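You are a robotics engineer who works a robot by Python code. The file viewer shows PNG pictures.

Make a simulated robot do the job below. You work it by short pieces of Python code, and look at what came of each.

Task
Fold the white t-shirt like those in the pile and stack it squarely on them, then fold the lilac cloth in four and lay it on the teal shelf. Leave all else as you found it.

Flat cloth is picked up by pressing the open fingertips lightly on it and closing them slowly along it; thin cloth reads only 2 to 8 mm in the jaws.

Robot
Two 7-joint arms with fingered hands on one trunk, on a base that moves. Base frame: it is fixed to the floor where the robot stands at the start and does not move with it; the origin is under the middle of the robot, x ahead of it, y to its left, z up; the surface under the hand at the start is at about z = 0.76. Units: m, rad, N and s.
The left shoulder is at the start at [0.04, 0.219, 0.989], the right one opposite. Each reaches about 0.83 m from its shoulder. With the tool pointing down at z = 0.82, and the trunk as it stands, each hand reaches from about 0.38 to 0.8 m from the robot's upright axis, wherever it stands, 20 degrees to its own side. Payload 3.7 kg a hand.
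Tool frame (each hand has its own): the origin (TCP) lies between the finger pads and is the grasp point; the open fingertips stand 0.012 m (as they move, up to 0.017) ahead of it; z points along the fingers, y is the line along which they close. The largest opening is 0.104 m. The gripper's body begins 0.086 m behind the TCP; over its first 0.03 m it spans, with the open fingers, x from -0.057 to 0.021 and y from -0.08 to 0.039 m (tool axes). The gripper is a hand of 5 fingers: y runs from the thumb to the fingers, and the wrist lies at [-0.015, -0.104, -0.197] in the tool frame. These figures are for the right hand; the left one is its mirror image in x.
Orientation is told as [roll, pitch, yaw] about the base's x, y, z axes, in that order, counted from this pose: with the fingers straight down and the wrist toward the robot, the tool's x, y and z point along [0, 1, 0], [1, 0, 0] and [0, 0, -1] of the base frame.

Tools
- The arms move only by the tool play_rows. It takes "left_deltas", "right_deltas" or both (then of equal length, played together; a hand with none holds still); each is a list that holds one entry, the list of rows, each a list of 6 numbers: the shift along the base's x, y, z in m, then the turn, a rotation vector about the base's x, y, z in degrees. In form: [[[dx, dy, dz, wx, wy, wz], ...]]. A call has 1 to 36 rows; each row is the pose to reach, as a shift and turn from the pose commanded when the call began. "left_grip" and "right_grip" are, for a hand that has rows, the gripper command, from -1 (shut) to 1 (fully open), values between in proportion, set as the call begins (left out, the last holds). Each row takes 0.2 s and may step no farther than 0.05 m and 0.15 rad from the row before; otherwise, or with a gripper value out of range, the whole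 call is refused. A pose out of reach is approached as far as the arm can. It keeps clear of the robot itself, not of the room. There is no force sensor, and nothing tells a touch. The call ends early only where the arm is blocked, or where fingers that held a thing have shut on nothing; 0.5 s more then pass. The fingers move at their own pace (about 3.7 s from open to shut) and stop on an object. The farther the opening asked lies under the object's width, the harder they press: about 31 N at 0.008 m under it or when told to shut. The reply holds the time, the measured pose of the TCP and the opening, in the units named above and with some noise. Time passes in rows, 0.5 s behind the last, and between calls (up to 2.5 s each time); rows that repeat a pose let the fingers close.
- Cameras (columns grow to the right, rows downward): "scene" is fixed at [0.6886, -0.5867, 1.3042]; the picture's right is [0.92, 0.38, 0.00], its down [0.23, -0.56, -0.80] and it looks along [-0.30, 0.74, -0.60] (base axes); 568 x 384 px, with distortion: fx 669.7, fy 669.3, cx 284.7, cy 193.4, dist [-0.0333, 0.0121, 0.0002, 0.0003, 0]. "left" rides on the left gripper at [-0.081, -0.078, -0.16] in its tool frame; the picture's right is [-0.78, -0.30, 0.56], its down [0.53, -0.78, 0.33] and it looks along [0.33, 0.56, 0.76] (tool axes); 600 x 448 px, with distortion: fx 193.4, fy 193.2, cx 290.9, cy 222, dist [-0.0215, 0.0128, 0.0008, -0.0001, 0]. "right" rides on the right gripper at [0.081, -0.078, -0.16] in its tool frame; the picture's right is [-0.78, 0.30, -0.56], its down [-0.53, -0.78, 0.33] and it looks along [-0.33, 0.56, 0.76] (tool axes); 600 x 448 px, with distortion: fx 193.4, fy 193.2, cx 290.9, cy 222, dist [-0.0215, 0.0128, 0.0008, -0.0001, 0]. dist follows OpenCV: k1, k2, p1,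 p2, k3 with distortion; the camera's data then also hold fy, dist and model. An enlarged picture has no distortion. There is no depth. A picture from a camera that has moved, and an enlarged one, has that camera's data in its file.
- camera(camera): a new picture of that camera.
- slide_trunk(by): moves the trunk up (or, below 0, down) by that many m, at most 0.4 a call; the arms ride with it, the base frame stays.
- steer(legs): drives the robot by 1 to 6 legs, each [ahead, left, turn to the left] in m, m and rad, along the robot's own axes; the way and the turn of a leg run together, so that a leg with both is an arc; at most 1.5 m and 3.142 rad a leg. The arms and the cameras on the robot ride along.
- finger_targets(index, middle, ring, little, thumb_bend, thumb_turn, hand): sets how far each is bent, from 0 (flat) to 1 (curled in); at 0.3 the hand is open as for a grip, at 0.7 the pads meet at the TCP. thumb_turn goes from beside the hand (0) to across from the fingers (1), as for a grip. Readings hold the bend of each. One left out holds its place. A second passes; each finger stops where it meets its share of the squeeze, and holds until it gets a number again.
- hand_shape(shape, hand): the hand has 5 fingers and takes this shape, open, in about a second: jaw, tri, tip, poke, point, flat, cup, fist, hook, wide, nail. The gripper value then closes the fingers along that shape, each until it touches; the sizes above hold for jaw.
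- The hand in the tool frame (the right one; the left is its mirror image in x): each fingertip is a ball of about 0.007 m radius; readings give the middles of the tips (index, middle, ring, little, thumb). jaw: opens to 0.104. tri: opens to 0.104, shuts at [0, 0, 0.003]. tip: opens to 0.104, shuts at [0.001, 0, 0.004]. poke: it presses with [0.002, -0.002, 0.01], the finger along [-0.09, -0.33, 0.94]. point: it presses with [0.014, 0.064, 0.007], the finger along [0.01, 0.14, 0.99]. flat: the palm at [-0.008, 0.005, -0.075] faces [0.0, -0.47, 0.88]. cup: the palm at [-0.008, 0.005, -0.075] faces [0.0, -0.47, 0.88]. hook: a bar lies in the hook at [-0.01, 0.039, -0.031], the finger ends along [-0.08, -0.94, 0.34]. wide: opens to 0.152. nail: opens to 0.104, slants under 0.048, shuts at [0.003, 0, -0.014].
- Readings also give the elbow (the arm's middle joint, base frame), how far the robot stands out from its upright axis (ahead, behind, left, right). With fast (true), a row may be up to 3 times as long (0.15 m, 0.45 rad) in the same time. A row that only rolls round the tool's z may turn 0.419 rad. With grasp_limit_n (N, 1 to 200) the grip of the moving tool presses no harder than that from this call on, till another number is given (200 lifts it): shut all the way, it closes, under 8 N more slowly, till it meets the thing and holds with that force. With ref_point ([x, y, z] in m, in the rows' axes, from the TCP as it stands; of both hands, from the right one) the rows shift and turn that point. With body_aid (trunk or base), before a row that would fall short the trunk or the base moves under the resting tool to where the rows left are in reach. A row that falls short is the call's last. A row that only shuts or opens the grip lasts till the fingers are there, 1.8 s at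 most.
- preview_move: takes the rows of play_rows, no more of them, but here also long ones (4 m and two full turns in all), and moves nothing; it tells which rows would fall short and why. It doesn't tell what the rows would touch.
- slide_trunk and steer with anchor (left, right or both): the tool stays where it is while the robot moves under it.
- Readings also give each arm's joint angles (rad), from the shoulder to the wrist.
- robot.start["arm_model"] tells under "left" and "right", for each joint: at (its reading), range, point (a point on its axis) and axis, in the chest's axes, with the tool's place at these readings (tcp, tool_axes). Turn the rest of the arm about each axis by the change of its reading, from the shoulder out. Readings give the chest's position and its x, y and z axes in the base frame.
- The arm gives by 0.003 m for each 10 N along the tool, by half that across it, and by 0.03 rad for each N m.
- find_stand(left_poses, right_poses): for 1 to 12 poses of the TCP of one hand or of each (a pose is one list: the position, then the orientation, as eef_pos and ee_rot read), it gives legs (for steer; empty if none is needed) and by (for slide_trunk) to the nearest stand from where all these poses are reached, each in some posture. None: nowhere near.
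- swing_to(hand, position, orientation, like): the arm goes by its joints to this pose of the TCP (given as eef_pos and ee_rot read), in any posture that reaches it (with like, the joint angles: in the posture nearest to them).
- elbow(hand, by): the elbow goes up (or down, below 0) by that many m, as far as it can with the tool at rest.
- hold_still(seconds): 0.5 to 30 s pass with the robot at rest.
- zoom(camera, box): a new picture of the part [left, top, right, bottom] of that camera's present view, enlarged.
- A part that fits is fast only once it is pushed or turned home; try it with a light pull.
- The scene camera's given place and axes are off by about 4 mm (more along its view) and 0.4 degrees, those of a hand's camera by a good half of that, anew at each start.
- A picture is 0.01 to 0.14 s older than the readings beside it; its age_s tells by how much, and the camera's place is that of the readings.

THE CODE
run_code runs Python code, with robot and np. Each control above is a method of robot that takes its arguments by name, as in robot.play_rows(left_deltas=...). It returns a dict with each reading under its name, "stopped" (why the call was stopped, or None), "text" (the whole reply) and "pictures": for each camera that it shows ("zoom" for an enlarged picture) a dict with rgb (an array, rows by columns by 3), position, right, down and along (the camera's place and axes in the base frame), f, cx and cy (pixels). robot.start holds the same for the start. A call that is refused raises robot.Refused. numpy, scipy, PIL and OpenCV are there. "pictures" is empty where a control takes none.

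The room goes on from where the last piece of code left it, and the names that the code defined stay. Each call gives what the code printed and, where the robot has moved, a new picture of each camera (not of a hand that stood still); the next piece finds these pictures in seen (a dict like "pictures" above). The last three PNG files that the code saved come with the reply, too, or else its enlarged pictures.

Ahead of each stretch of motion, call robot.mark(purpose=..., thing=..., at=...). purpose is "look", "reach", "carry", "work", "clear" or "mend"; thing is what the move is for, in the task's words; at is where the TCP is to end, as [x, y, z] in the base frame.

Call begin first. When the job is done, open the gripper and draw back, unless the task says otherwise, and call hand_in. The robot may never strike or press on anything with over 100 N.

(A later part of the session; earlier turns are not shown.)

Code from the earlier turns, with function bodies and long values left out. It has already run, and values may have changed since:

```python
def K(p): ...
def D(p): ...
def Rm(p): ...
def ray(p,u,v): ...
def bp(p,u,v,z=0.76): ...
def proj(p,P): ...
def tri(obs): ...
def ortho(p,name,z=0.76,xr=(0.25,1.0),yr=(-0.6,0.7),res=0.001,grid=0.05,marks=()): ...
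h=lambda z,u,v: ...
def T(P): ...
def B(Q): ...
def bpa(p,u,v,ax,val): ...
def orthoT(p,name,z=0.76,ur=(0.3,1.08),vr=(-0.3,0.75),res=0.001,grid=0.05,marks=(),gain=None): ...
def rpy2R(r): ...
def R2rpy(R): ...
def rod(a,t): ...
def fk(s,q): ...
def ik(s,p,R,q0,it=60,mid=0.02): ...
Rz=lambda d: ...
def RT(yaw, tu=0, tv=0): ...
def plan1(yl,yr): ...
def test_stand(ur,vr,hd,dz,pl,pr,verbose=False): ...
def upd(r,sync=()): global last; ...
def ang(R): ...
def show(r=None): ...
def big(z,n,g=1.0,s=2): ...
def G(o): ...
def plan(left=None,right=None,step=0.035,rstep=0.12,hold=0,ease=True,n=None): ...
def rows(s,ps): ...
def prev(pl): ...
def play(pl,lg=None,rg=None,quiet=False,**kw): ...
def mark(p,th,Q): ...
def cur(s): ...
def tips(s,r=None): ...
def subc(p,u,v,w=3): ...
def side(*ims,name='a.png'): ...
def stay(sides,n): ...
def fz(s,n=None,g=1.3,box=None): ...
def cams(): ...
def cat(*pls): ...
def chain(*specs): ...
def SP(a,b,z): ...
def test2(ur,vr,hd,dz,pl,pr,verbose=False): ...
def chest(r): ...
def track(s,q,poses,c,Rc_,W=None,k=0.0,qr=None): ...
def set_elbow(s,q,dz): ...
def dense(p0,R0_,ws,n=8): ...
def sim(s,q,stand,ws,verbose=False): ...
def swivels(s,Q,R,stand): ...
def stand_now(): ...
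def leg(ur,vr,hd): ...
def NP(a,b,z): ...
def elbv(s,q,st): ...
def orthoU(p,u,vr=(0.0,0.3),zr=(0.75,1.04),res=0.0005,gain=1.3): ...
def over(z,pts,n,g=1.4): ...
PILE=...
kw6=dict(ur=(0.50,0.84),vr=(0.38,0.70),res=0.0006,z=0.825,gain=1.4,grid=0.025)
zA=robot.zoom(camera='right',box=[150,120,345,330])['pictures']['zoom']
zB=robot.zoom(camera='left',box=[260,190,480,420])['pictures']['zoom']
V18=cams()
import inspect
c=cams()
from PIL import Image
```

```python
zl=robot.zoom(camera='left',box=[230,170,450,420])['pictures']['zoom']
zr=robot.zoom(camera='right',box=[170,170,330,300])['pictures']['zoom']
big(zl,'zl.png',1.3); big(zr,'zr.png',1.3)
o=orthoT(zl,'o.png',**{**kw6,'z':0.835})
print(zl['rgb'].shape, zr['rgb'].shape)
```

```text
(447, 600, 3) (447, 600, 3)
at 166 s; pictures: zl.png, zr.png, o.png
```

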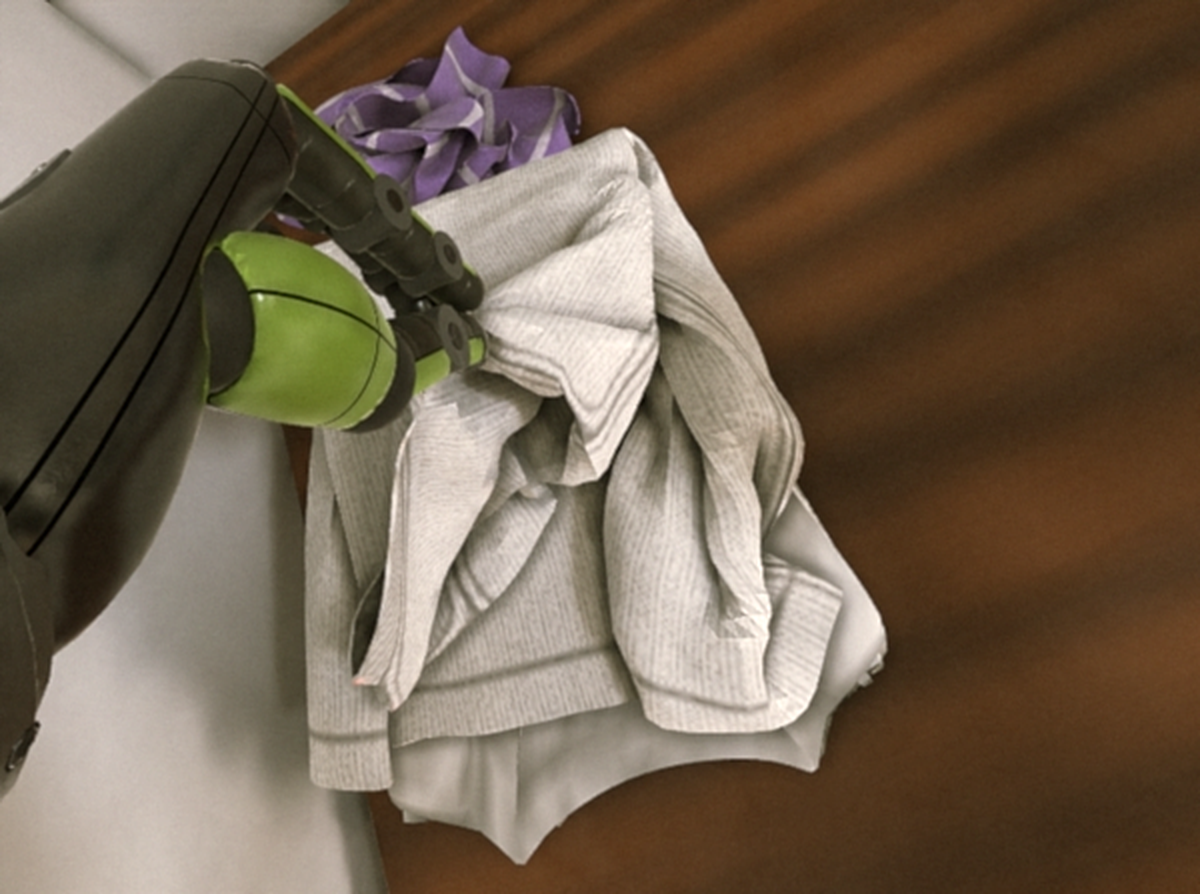

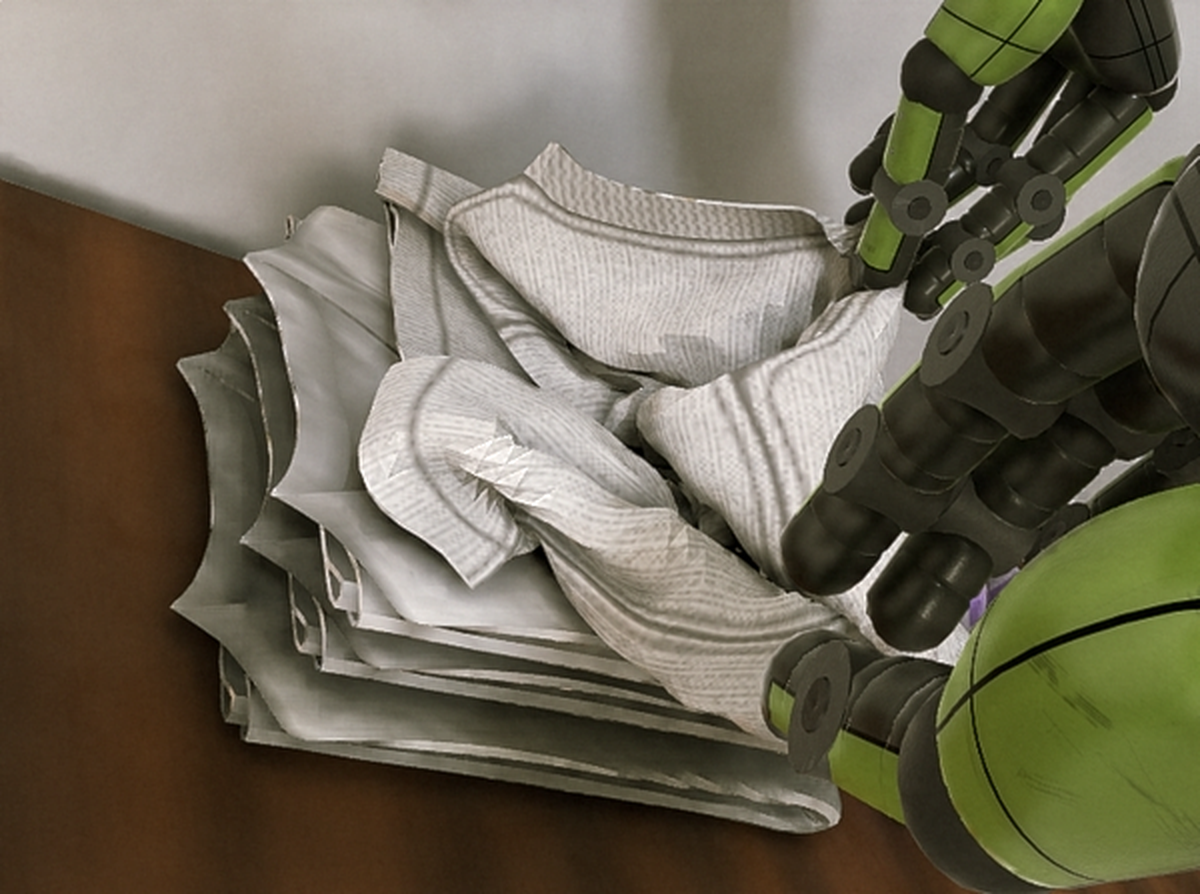

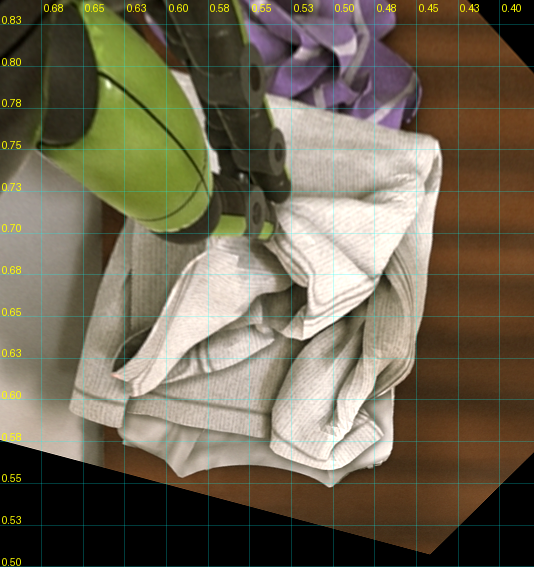

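```python
def tr2(z1,a,z2,b):
    return tri([h(z1,*a),h(z2,*b)])
for n,a,b in [('flapcorner',(843,592),(470,585)),('ridge',(722,637),(450,452)),('Ltip',(357,680),(555,143)),('Lsh',(398,707),(450,215)),('Rsh',(598,480),(640,420)),('hemL',(311,783),(388,150)),('hemL2',(388,790),(378,190)),('pileRtip',(818,770),(272,493)),('pileLtip',(523,863),(245,258)),('pileRcorner',(884,650),(357,612))]:
    print(n, tr2(zl,a,zr,b))
```

```text
flapcorner (array([0.7125, 0.219 , 0.8203]), [0.001710148784737751, 0.0017101487847378844])
ridge (array([0.7285, 0.2544, 0.8279]), [0.0030430661845771818, 0.0030430661845771974])
Ltip (array([0.7892, 0.3305, 0.8829]), [0.0022114778482454516, 0.0022114778482453324])
Lsh (array([0.7882, 0.3456, 0.8401]), [0.002201693568800896, 0.0022016935688006977])
Rsh (array([0.7788, 0.2427, 0.8502]), [0.0027283512889327275, 0.002728351288932648])
hemL (array([0.7982, 0.3903, 0.8325]), [0.0017005291680915603, 0.0017005291680916087])
hemL2 (array([0.7774, 0.3668, 0.8318]), [0.0009772317448384163, 0.0009772317448384696])
pileRtip (array([0.6927, 0.2651, 0.8055]), [0.002467388158097842, 0.0024673881580978907])
pileLtip (array([0.7368, 0.355 , 0.8065]), [0.0024811327572421943, 0.0024811327572424736])
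pileRcorner (array([0.6957, 0.2265, 0.804 ]), [0.0038223033360623732, 0.0038223033360623012])
at 166 s; pictures: none, as the robot has not moved
```

```python
for n,a,b in [('flapcorner',(843,592),(470,585)),('ridge',(722,637),(450,452)),('flaphem',(650,718),(405,360)),('Ltip',(357,680),(555,143)),('Lsh',(398,707),(450,215)),('Rsh',(598,480),(640,420)),('hemL',(311,783),(388,150)),('hemL2',(388,790),(378,190)),('pileRtip',(818,770),(272,493)),('pileLtip',(523,863),(245,258)),('pileRcorner',(884,650),(357,612))]:
    P,e=tr2(zl,a,zr,b); print(n, np.round(T(P),3), np.round(e[0],4))
print(tips('left'))
```

```text
flapcorner [0.578 0.471 0.82 ] 0.0017
ridge [0.579 0.51  0.828] 0.003
flaphem [0.57  0.539 0.832] 0.002
Ltip [0.607 0.603 0.883] 0.0022
Lsh [0.6   0.617 0.84 ] 0.0022
Rsh [0.63  0.518 0.85 ] 0.0027
hemL [0.593 0.662 0.832] 0.0017
hemL2 [0.582 0.632 0.832] 0.001
pileRtip [0.542 0.506 0.805] 0.0025
pileLtip [0.549 0.606 0.807] 0.0025
pileRcorner [0.559 0.472 0.804] 0.0038
[[0.6742 0.5127 0.9283]
 [0.6752 0.5263 0.9251]
 [0.673  0.5473 0.9265]
 [0.6767 0.5648 0.9359]
 [0.6619 0.5198 0.9255]]
at 166 s; pictures: none, as the robot has not moved
```

```python
Rl=RT(-5,3,-8)
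pl=plan(left=[((0.64,0.492,0.918),None),((0.608,0.476,0.893),None),((0.598,0.478,0.872),None)],step=0.018)
t=prev(pl); print(t[:200])
if 'every row' in t:
    mark('work','white t-shirt',(0.598,0.478,0.872))
    r=play(pl)
zl=robot.zoom(camera='left',box=[210,130,450,380])['pictures']['zoom']
zr=robot.zoom(camera='right',box=[170,170,330,300])['pictures']['zoom']
big(zl,'zl.png',1.3); big(zr,'zr.png',1.3)
o=orthoT(zl,'o.png',**{**kw6,'z':0.84})
```

```text
PREVIEW 8 rows: every row is in reach
left fingertips at the last pose, as now bent (base frame): [[0.733, 0.21, 0.869], [0.739, 0.223, 0.867], [0.745, 0.243, 0.868], [0.755, 0.257, 0.878], [0.724, 0.221, 0.868]]
every row is in reach
left fingertips at the last pose, as now bent (base frame): [[0.733, 0.21, 0.869], [0.739, 0.223, 0.867], [0.745, 0.243, 0.868], [0.755, 0.257, 0.878], [0.724, 0.221, 0.868]]
t 168.0 stopped None robot [0.1895, 0.0872, 0.001] chest [0.1901, 0.0864, 1.1854]
  left [0.5977 0.4784 0.872 ] cmd [0.598 0.478 0.872] yaw -5 z [ 0.05 -0.14 -0.99] open 0.0 q [0.527, 0.311, -0.311, 1.681, 0.653, -1.375, -0.023] elb [0.22 0.52 0.93]
  right [0.5394 0.361  0.9296] cmd [0.54 0.36 0.93] yaw 62 z [ 0.29  0.52 -0.8 ] open 0.0042 q [1.117, 0.609, -1.677, 2.14, -0.229, -0.89, 1.45] elb [ 0.55 -0.1   1.06]
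at 168 s; pictures: scene, left, zl.png, zr.png, o.png
```

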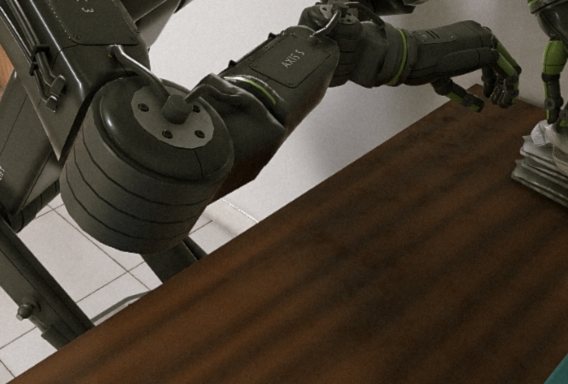

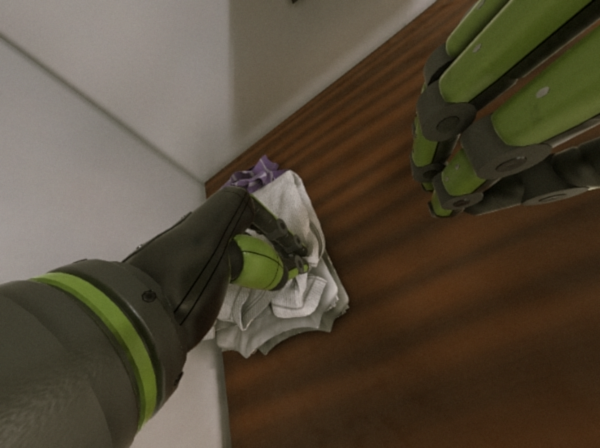

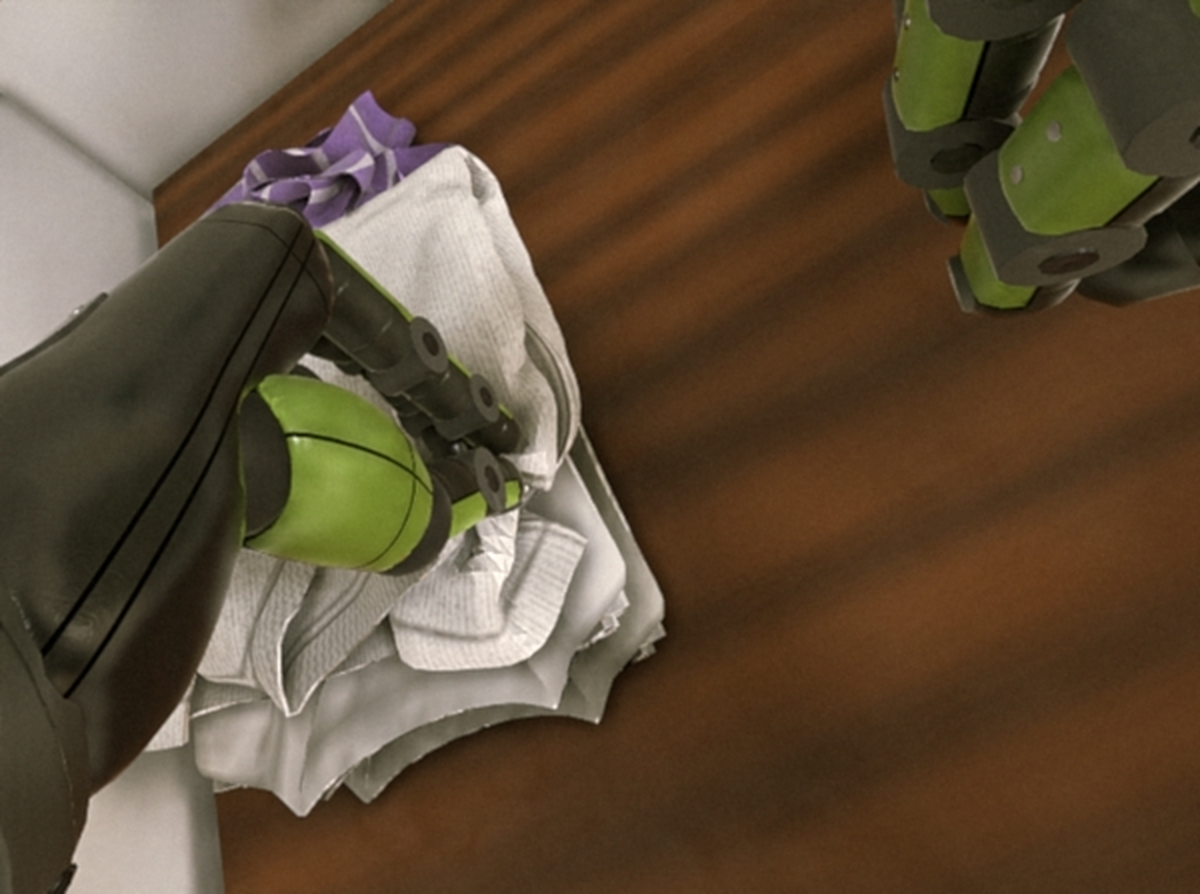

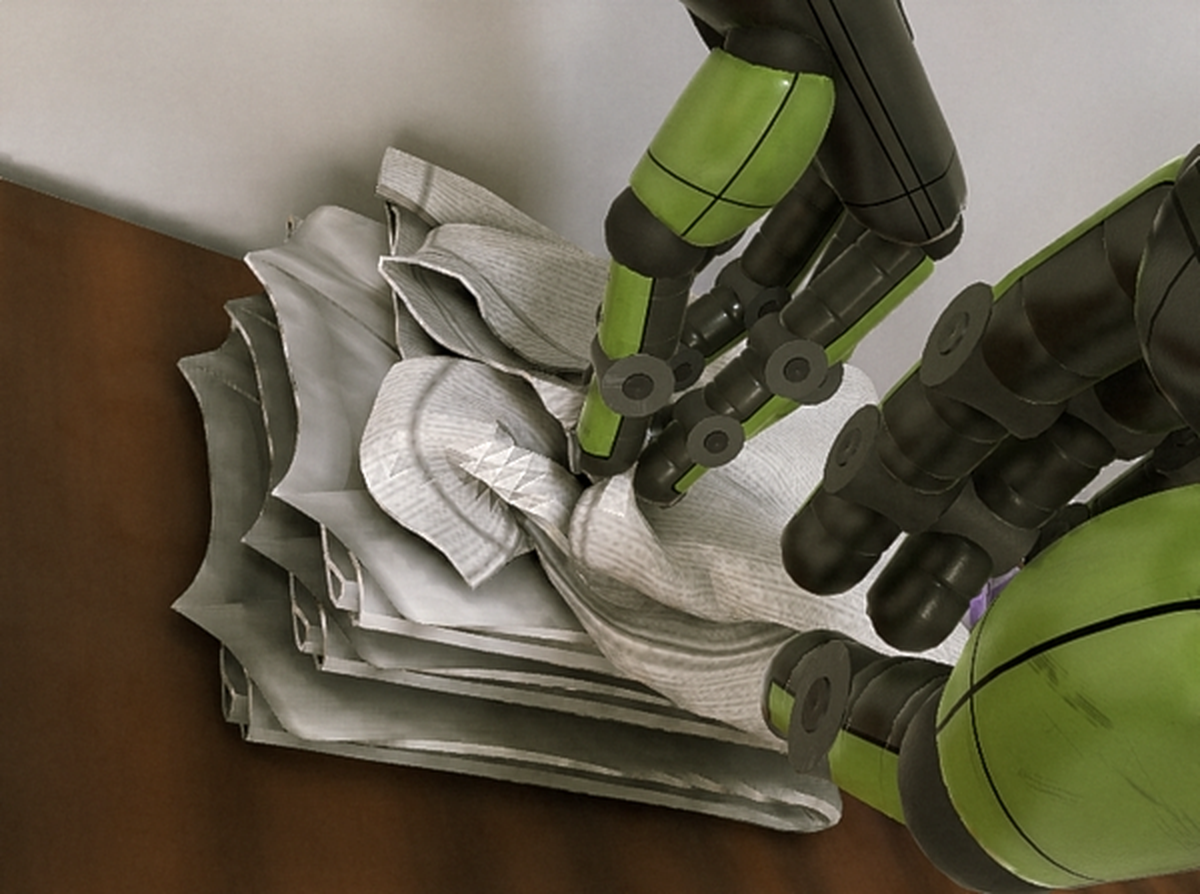

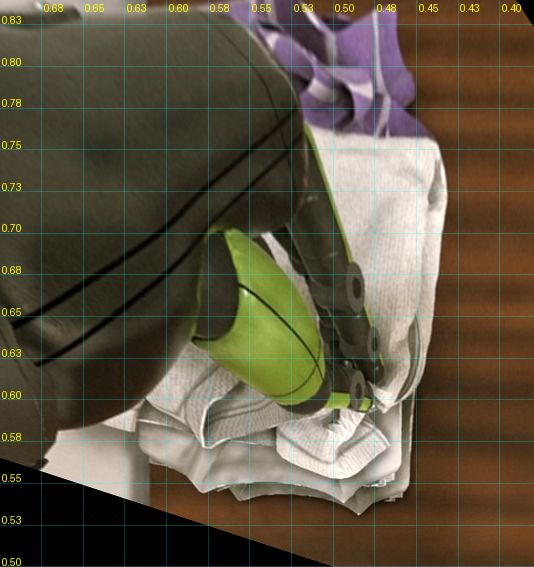

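```python
print('pile far right bottom',np.round(T(bp(*h(zr,838,828),0.762)),3), 'near right bottom', np.round(T(bp(*h(zr,247,738),0.762)),3), 'tip', np.round(T(bp(*h(zr,172,607),0.766)),3), np.round(T(bp(*h(zr,180,360),0.766)),3))
for n,a,b in [('Ltip',(288,713),(383,260)),('flapcorner',(585,542),(470,585)),('pileRtip',(556,707),(272,493)),('pileLtip',(303,813),(245,258)),('botRtip',(598,722),(172,607)),('botLtip',(366,803),(180,360)),('Rsh',(548,487),(580,560))]:
    P,e=tr2(zl,a,zr,b); print(n, np.round(T(P),3), np.round(e[0],4))
print('crease R',np.round(T(bp(*h(zl,460,147),0.84)),3),np.round(T(bp(*h(zl,460,147),0.83)),3))
print(T(zl['position']))
```

```text
pile far right bottom [0.754 0.45  0.762] near right bottom [0.551 0.47  0.762] tip [0.535 0.505 0.766] [0.548 0.607 0.766]
Ltip [0.573 0.584 0.834] 0.0024
flapcorner [0.578 0.472 0.82 ] 0.0017
pileRtip [0.543 0.507 0.805] 0.0026
pileLtip [0.55  0.607 0.806] 0.0029
botRtip [0.54  0.509 0.761] 0.0024
botLtip [0.551 0.609 0.764] 0.0025
Rsh [0.596 0.47  0.837] 0.0011
crease R [0.752 0.438 0.84 ] [0.765 0.438 0.83 ]
[0.5049 0.4279 1.0354]
at 168 s; pictures: none, as the robot has not moved
```

```python
pl=plan(left=[((0.580,0.486,0.864),None),((0.573,0.491,0.853),None)],right=[((0.535,0.345,0.928),None),((0.53,0.33,0.925),None)],step=0.01)
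t=prev(pl); print(t[:60])
if 'every row' in t:
    mark('work','white t-shirt',(0.573,0.491,0.853))
    r=play(pl)
zl=robot.zoom(camera='left',box=[210,130,450,380])['pictures']['zoom']
zr=robot.zoom(camera='right',box=[170,170,330,300])['pictures']['zoom']
big(zl,'zl.png',1.3); big(zr,'zr.png',1.3)
o=orthoT(zl,'o.png',**{**kw6,'z':0.84})
```

```text
PREVIEW 5 rows: every row is in reach
left fingertips at the last pose, as now bent (base frame): [[0.714, 0.232, 0.85], [0.721, 0.244, 0.848], [0.727, 0.264, 0.849], [0.736, 0.279, 0.859], [0.705, 0.243, 0.849]]
right fingertips at the last pose, as now bent (base frame): [[0.618, 0.118, 0.927], [0.629, 0.105, 0.927], [0.639, 0.091, 0.931], [0.644, 0.076, 0.942], [0.61, 0.103, 0.917]]
every row is in reach
left fingertips at the last pose, as n
t 169.5 stopped None robot [0.1895, 0.0872, 0.001] chest [0.1898, 0.0859, 1.1853]
  left [0.5727 0.4911 0.853 ] cmd [0.573 0.491 0.853] yaw -5 z [ 0.05 -0.14 -0.99] open 0.0 q [0.442, 0.363, -0.274, 1.728, 0.686, -1.342, -0.056] elb [0.19 0.52 0.92]
  right [0.529  0.3314 0.9251] cmd [0.53  0.33  0.925] yaw 62 z [ 0.29  0.52 -0.8 ] open 0.0042 q [1.07, 0.698, -1.681, 2.225, -0.286, -0.892, 1.45] elb [ 0.54 -0.13  1.06]
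at 170 s; pictures: scene, right, left, zl.png, zr.png, o.png
```

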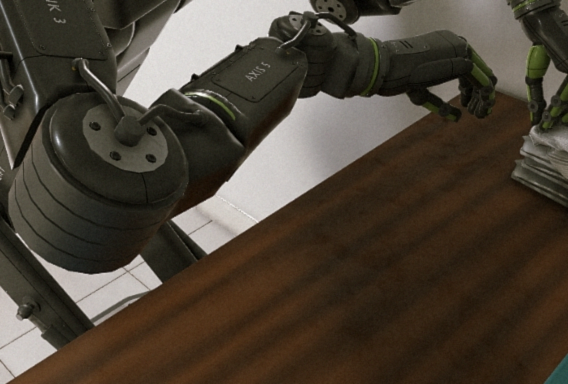

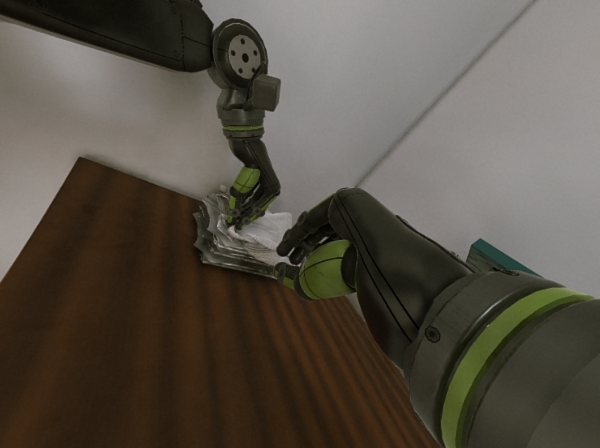

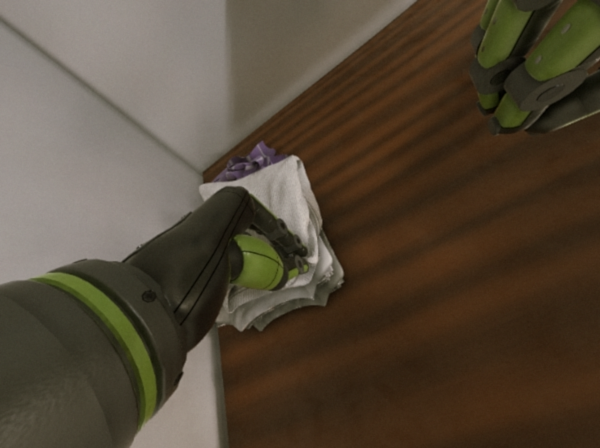

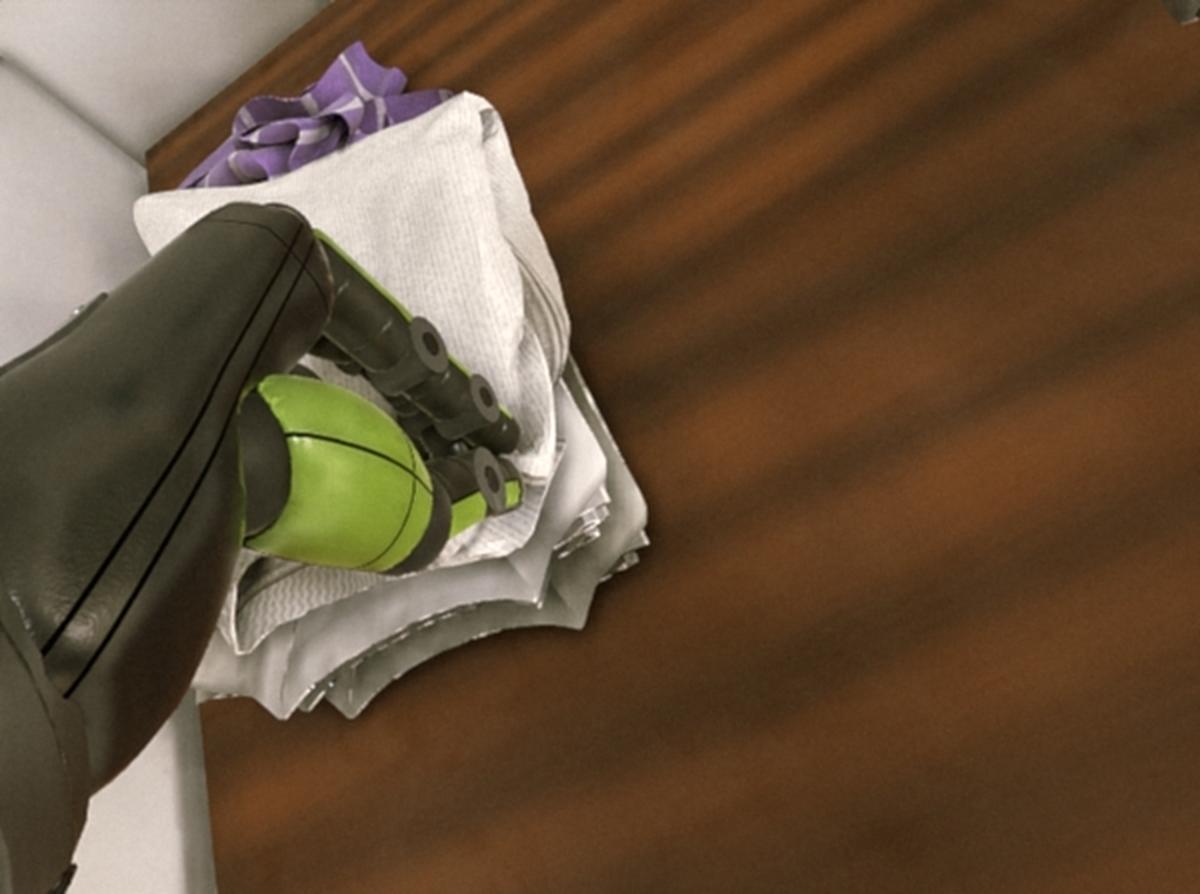

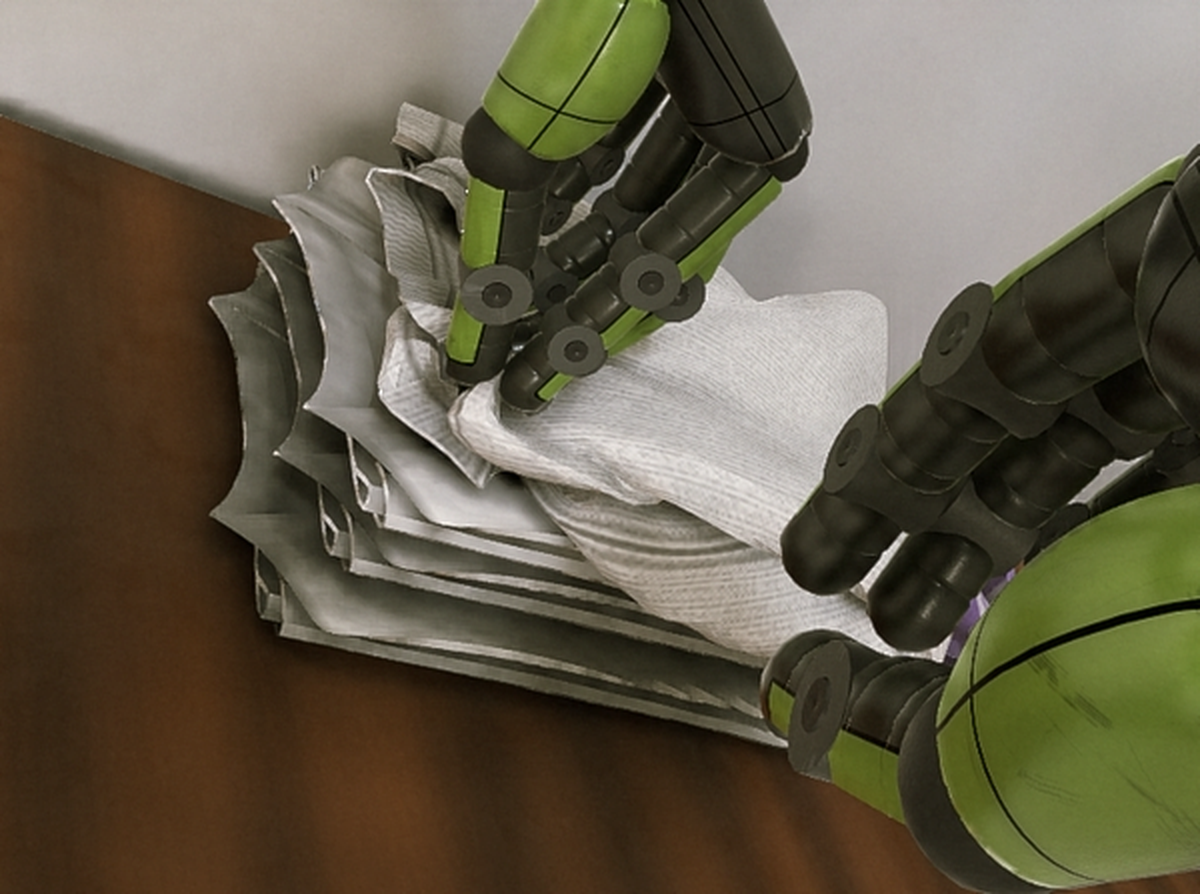

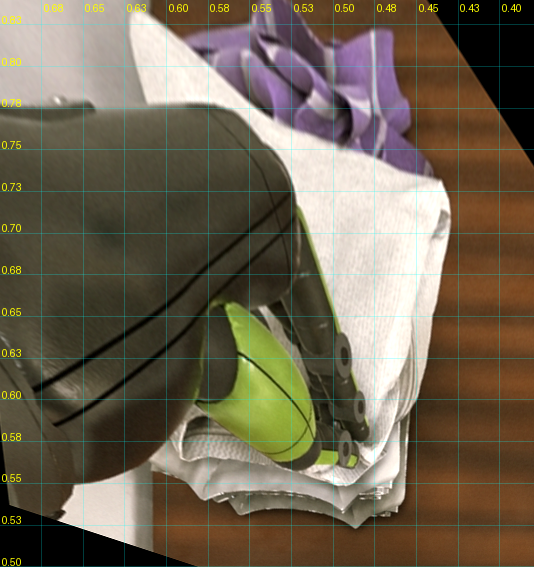

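```python
P,e=tr2(zl,(138,200),zr,(870,295)); print('farL',np.round(T(P),3),e)
mark('clear','white t-shirt',(0.585,0.52,0.94))
r=play(plan(left=[((0.573,0.491,0.855),None)],n=4),lg=G(0.022),quiet=True)
pl=plan(left=[((0.573,0.492,0.885),None),((0.58,0.52,0.945),RT(-8,3,0))],step=0.025)
t=prev(pl); print(t[:60])
r=play(pl,lg=G(0.035))
zl=robot.zoom(camera='left',box=[220,130,460,380])['pictures']['zoom']
zr=robot.zoom(camera='right',box=[170,170,330,300])['pictures']['zoom']
big(zl,'zl.png',1.3); big(zr,'zr.png',1.3)
o=orthoT(zl,'o.png',**{**kw6,'z':0.84})
```

```text
farL [0.75  0.577 0.88 ] [0.0014083161543354894, 0.001408316154335449]
PREVIEW 5 rows: every row is in reach
left fingertips at the last pose, as now bent (base frame): [[0.745, 0.25, 0.942], [0.753, 0.265, 0.942], [0.763, 0.279, 0.946], [0.771, 0.291, 0.958], [0.716, 0.274, 0.941]]
every row is in reach
left fingertips at the last pose, as n
t 173.3 stopped None robot [0.1895, 0.0872, 0.001] chest [0.1901, 0.0861, 1.1853]
  left [0.5795 0.5206 0.9449] cmd [0.58  0.52  0.945] yaw -8 z [ 0.05 -0.   -1.  ] open 0.0339 q [0.658, 0.419, -0.302, 1.782, 0.71, -1.557, -0.045] elb [0.23 0.56 0.97]
  right [0.5291 0.3311 0.9251] cmd [0.53  0.33  0.925] yaw 62 z [ 0.29  0.52 -0.8 ] open 0.0042 q [1.07, 0.7, -1.681, 2.225, -0.286, -0.892, 1.45] elb [ 0.54 -0.13  1.06]
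at 173 s; pictures: scene, left, zl.png, zr.png, o.png
```

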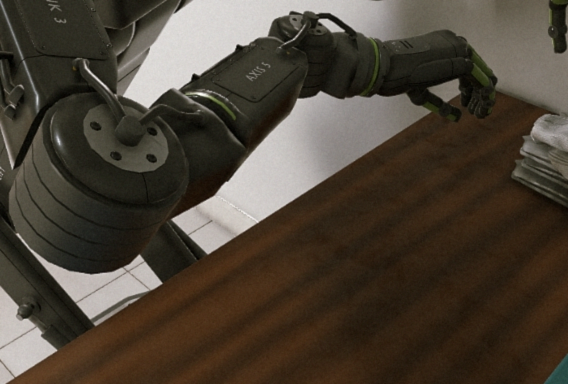

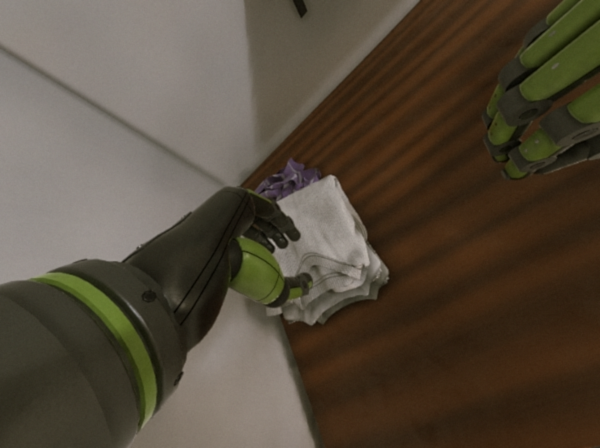

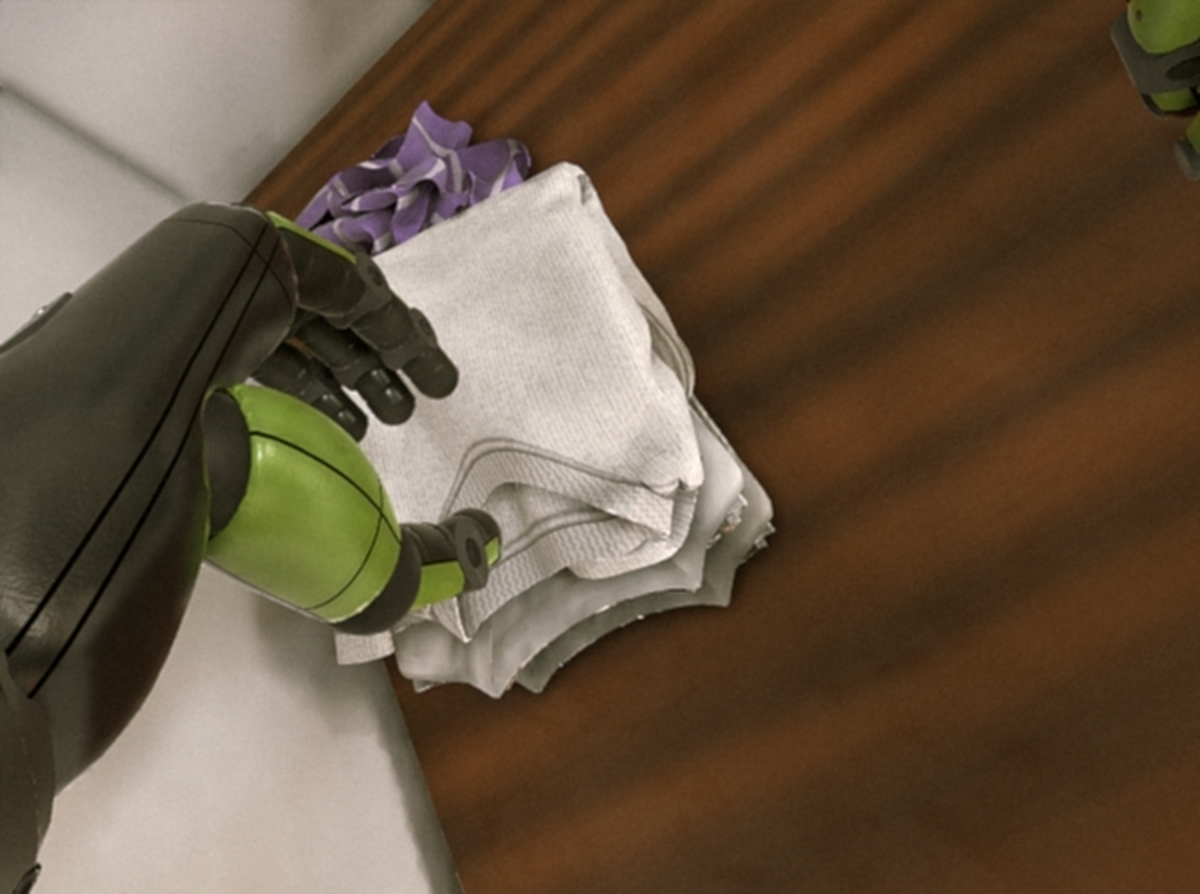

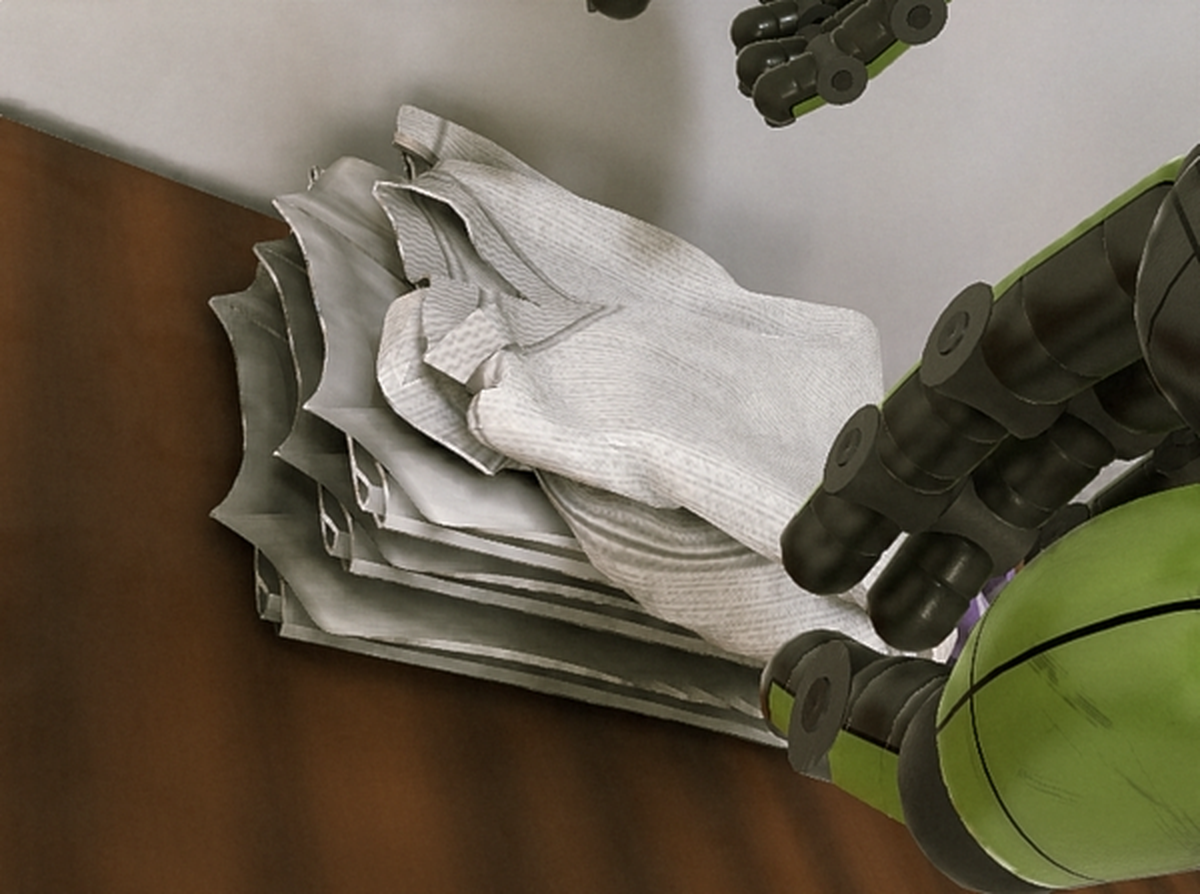

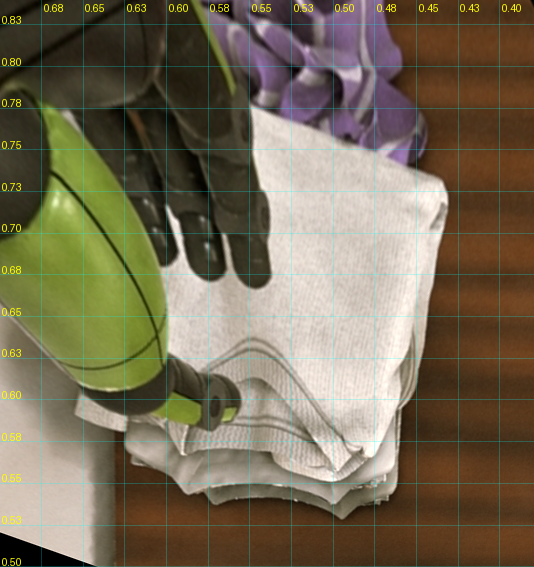

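```python
ws=[((0.66,0.55,0.94),RT(-5,7,0)),((0.735,0.572,0.925),RT(-3,14,2))]
q=last['left_joints'] if 'left_joints' in last else None
print([k for k in last.keys()])
pl=plan(left=ws,step=0.03)
t=prev(pl); print(t[:300])
print(stand_now())
```

```text
['stopped', 'text', 'clock', 'left_eef_pos', 'left_ee_rot', 'left_opening', 'left_shape', 'left_bend', 'left_fingertips', 'left_joint angles', 'left_elbow', 'right_eef_pos', 'right_ee_rot', 'right_opening', 'right_shape', 'right_bend', 'right_fingertips', 'right_joint angles', 'right_elbow', "left joints allow a turn about the tool's z of", 'trunk travel left (down, up)', 'robot x, y, heading', 'stands out', 'chest position', 'chest axes', 'pictures']
PREVIEW 7 rows: every row is in reach
left fingertips at the last pose, as now bent (base frame): [[0.915, 0.238, 0.927], [0.923, 0.253, 0.928], [0.929, 0.269, 0.932], [0.934, 0.283, 0.945], [0.874, 0.264, 0.916]]
every row is in reach
left fingertips at the last pose, as now bent (base frame): [[0.915, 0.238, 0.927], [0.923, 0.253, 0.928], [0.929, 0.269, 0.932], [0.934, 0.283, 0.945], [0.874, 0.264, 0.916]]
(np.float64(0.1427704198044605), np.float64(0.152087794476934), np.float64(22.157295779513085))
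at 173 s; pictures: scene
```

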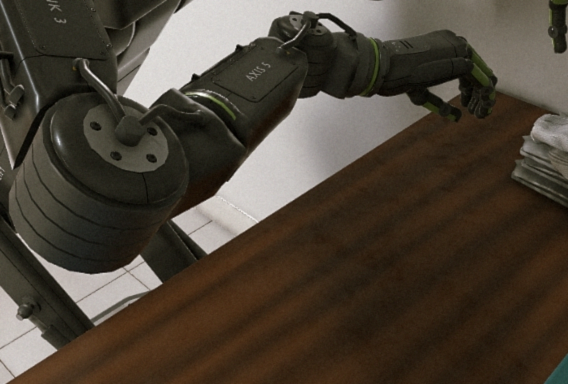

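```python
q=last['left_joint angles']
print(last['stands out'], last['trunk travel left (down, up)'])
print(sim('left',q,(0.143,0.152,22.1,1.185),ws+[((0.735,0.572,0.845),RT(-3,14,2)),((0.732,0.592,0.843),RT(-3,14,2))],verbose=True))
```

```text
[0.61, 0.33, 0.41, 0.47] [-0.422, 0.049]
   [ 0.8   0.32 -0.34  1.43  0.65 -1.35 -0.15] [0.27 0.54 0.99] [0.53 0.57 1.12] 0.0
   [ 0.91  0.22 -0.35  1.08  0.61 -1.04 -0.27] [0.31 0.53 1.01] [0.59 0.59 1.09] 0.0
   [ 0.84  0.19 -0.35  0.93  0.64 -0.84 -0.37] [0.3  0.51 0.99] [0.59 0.59 1.01] 0.0
   [ 0.86  0.21 -0.34  0.88  0.69 -0.83 -0.44] [0.3  0.52 1.  ] [0.58 0.61 1.01] 0.0
(array([ 0.8599,  0.2149, -0.3398,  0.8773,  0.6893, -0.8309, -0.4407]), 'l: err 0.000 mg 0.47(j6) elb vmax 0.56 zmin 0.97')
at 173 s; pictures: none, as the robot has not moved
```

```python
mark('reach','white t-shirt',(0.735,0.572,0.925))
r=play(pl,lg=G(0.018))
zl=robot.zoom(camera='left',box=[220,170,480,440])['pictures']['zoom']
zr=robot.zoom(camera='right',box=[170,170,330,300])['pictures']['zoom']
big(zl,'zl.png',1.3); big(zr,'zr.png',1.3)
o=orthoT(zl,'o.png',**{**kw6,'z':0.838})
```

```text
t 175.2 stopped None robot [0.1895, 0.0872, 0.001] chest [0.1907, 0.0861, 1.1855]
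  left [0.7344 0.5716 0.9246] cmd [0.735 0.572 0.925] yaw -4 z [ 0.24  0.03 -0.97] open 0.0175 q [0.911, 0.23, -0.349, 1.094, 0.614, -1.047, -0.271] elb [0.31 0.53 1.01]
  right [0.529  0.3309 0.9252] cmd [0.53  0.33  0.925] yaw 62 z [ 0.29  0.52 -0.8 ] open 0.0042 q [1.07, 0.7, -1.681, 2.229, -0.286, -0.895, 1.45] elb [ 0.54 -0.13  1.06]
at 175 s; pictures: scene, left, zl.png, zr.png, o.png
```

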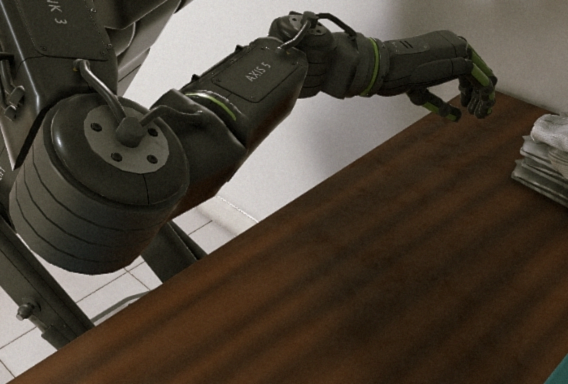

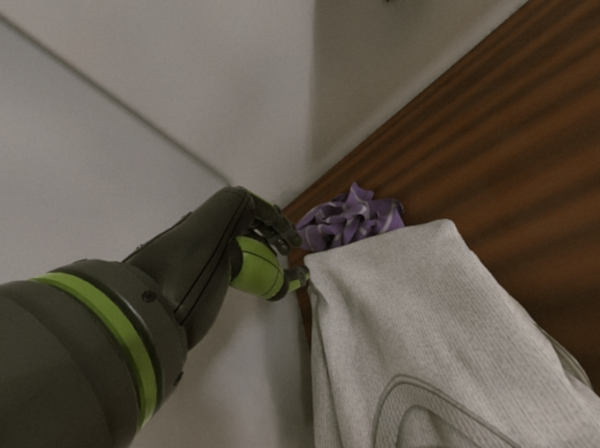

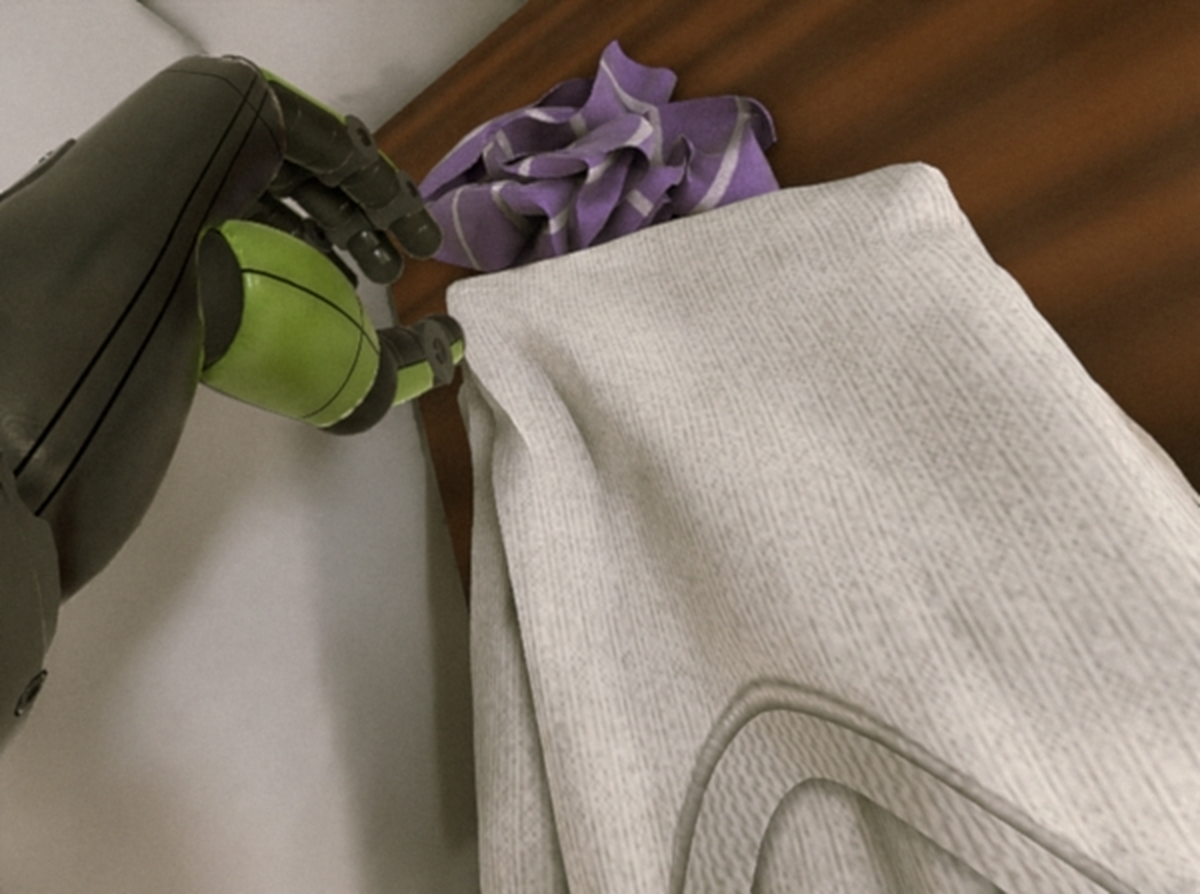

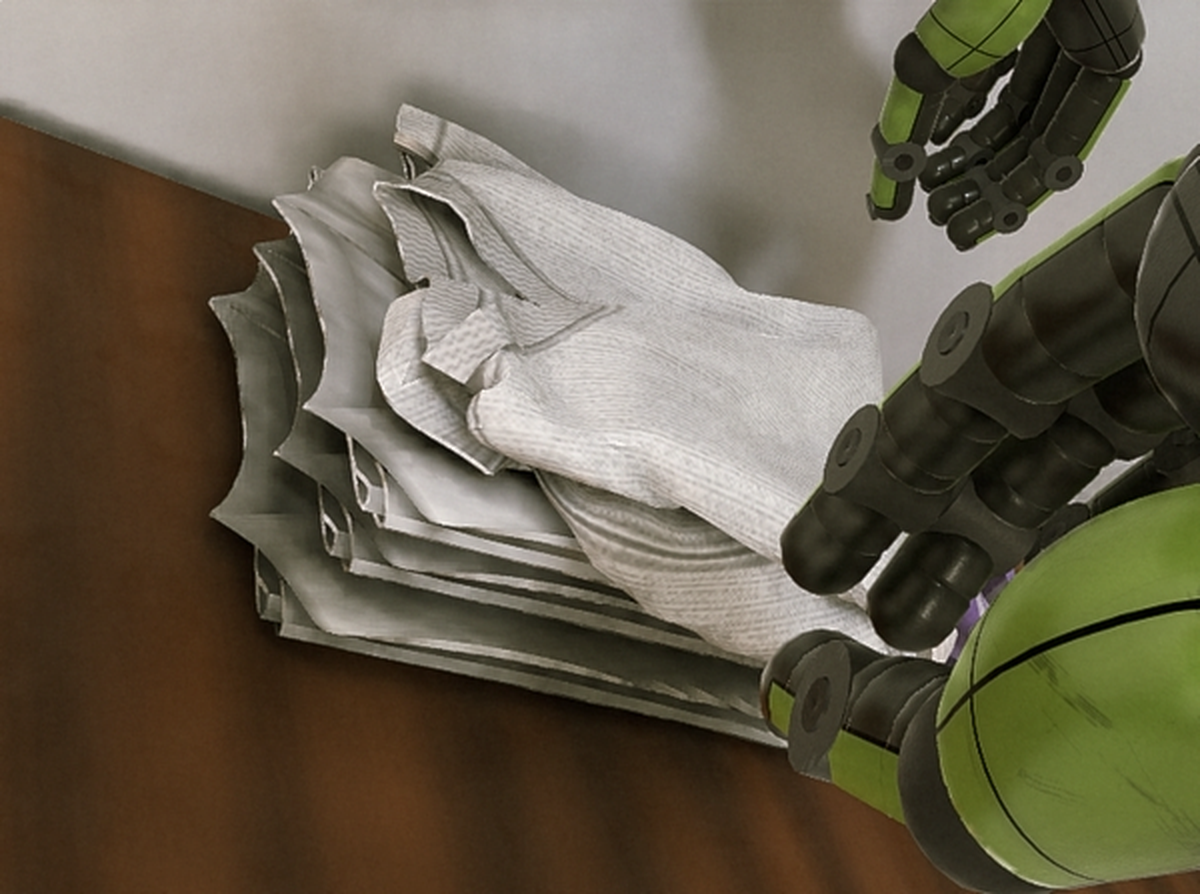

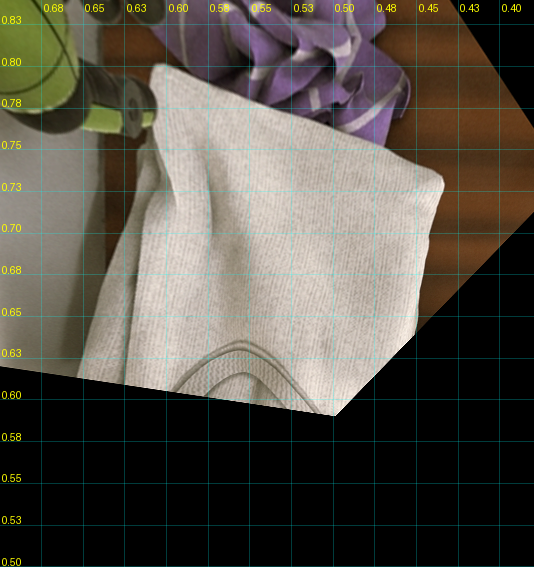

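```python
for n,a,b in [('farL',(452,288),(868,316)),('neck',(770,682),(620,307))]:
    P,e=tr2(zl,a,zr,b); print(n, np.round(T(P),3), np.round(e[0],4))
for z in (0.825,0.835,0.845): print(z,np.round(T(bp(*h(zl,925,166),z)),3))
zlil1=robot.zoom(camera='left',box=[285,170,420,270])['pictures']['zoom']
big(zlil1,'zl.png',1.6)
```

```text
farL [0.775 0.592 0.865] 0.0024
neck [0.634 0.549 0.847] 0.0002
0.825 [0.739 0.432 0.825]
0.835 [0.734 0.434 0.835]
0.845 [0.729 0.437 0.845]
at 175 s; pictures: zl.png
```

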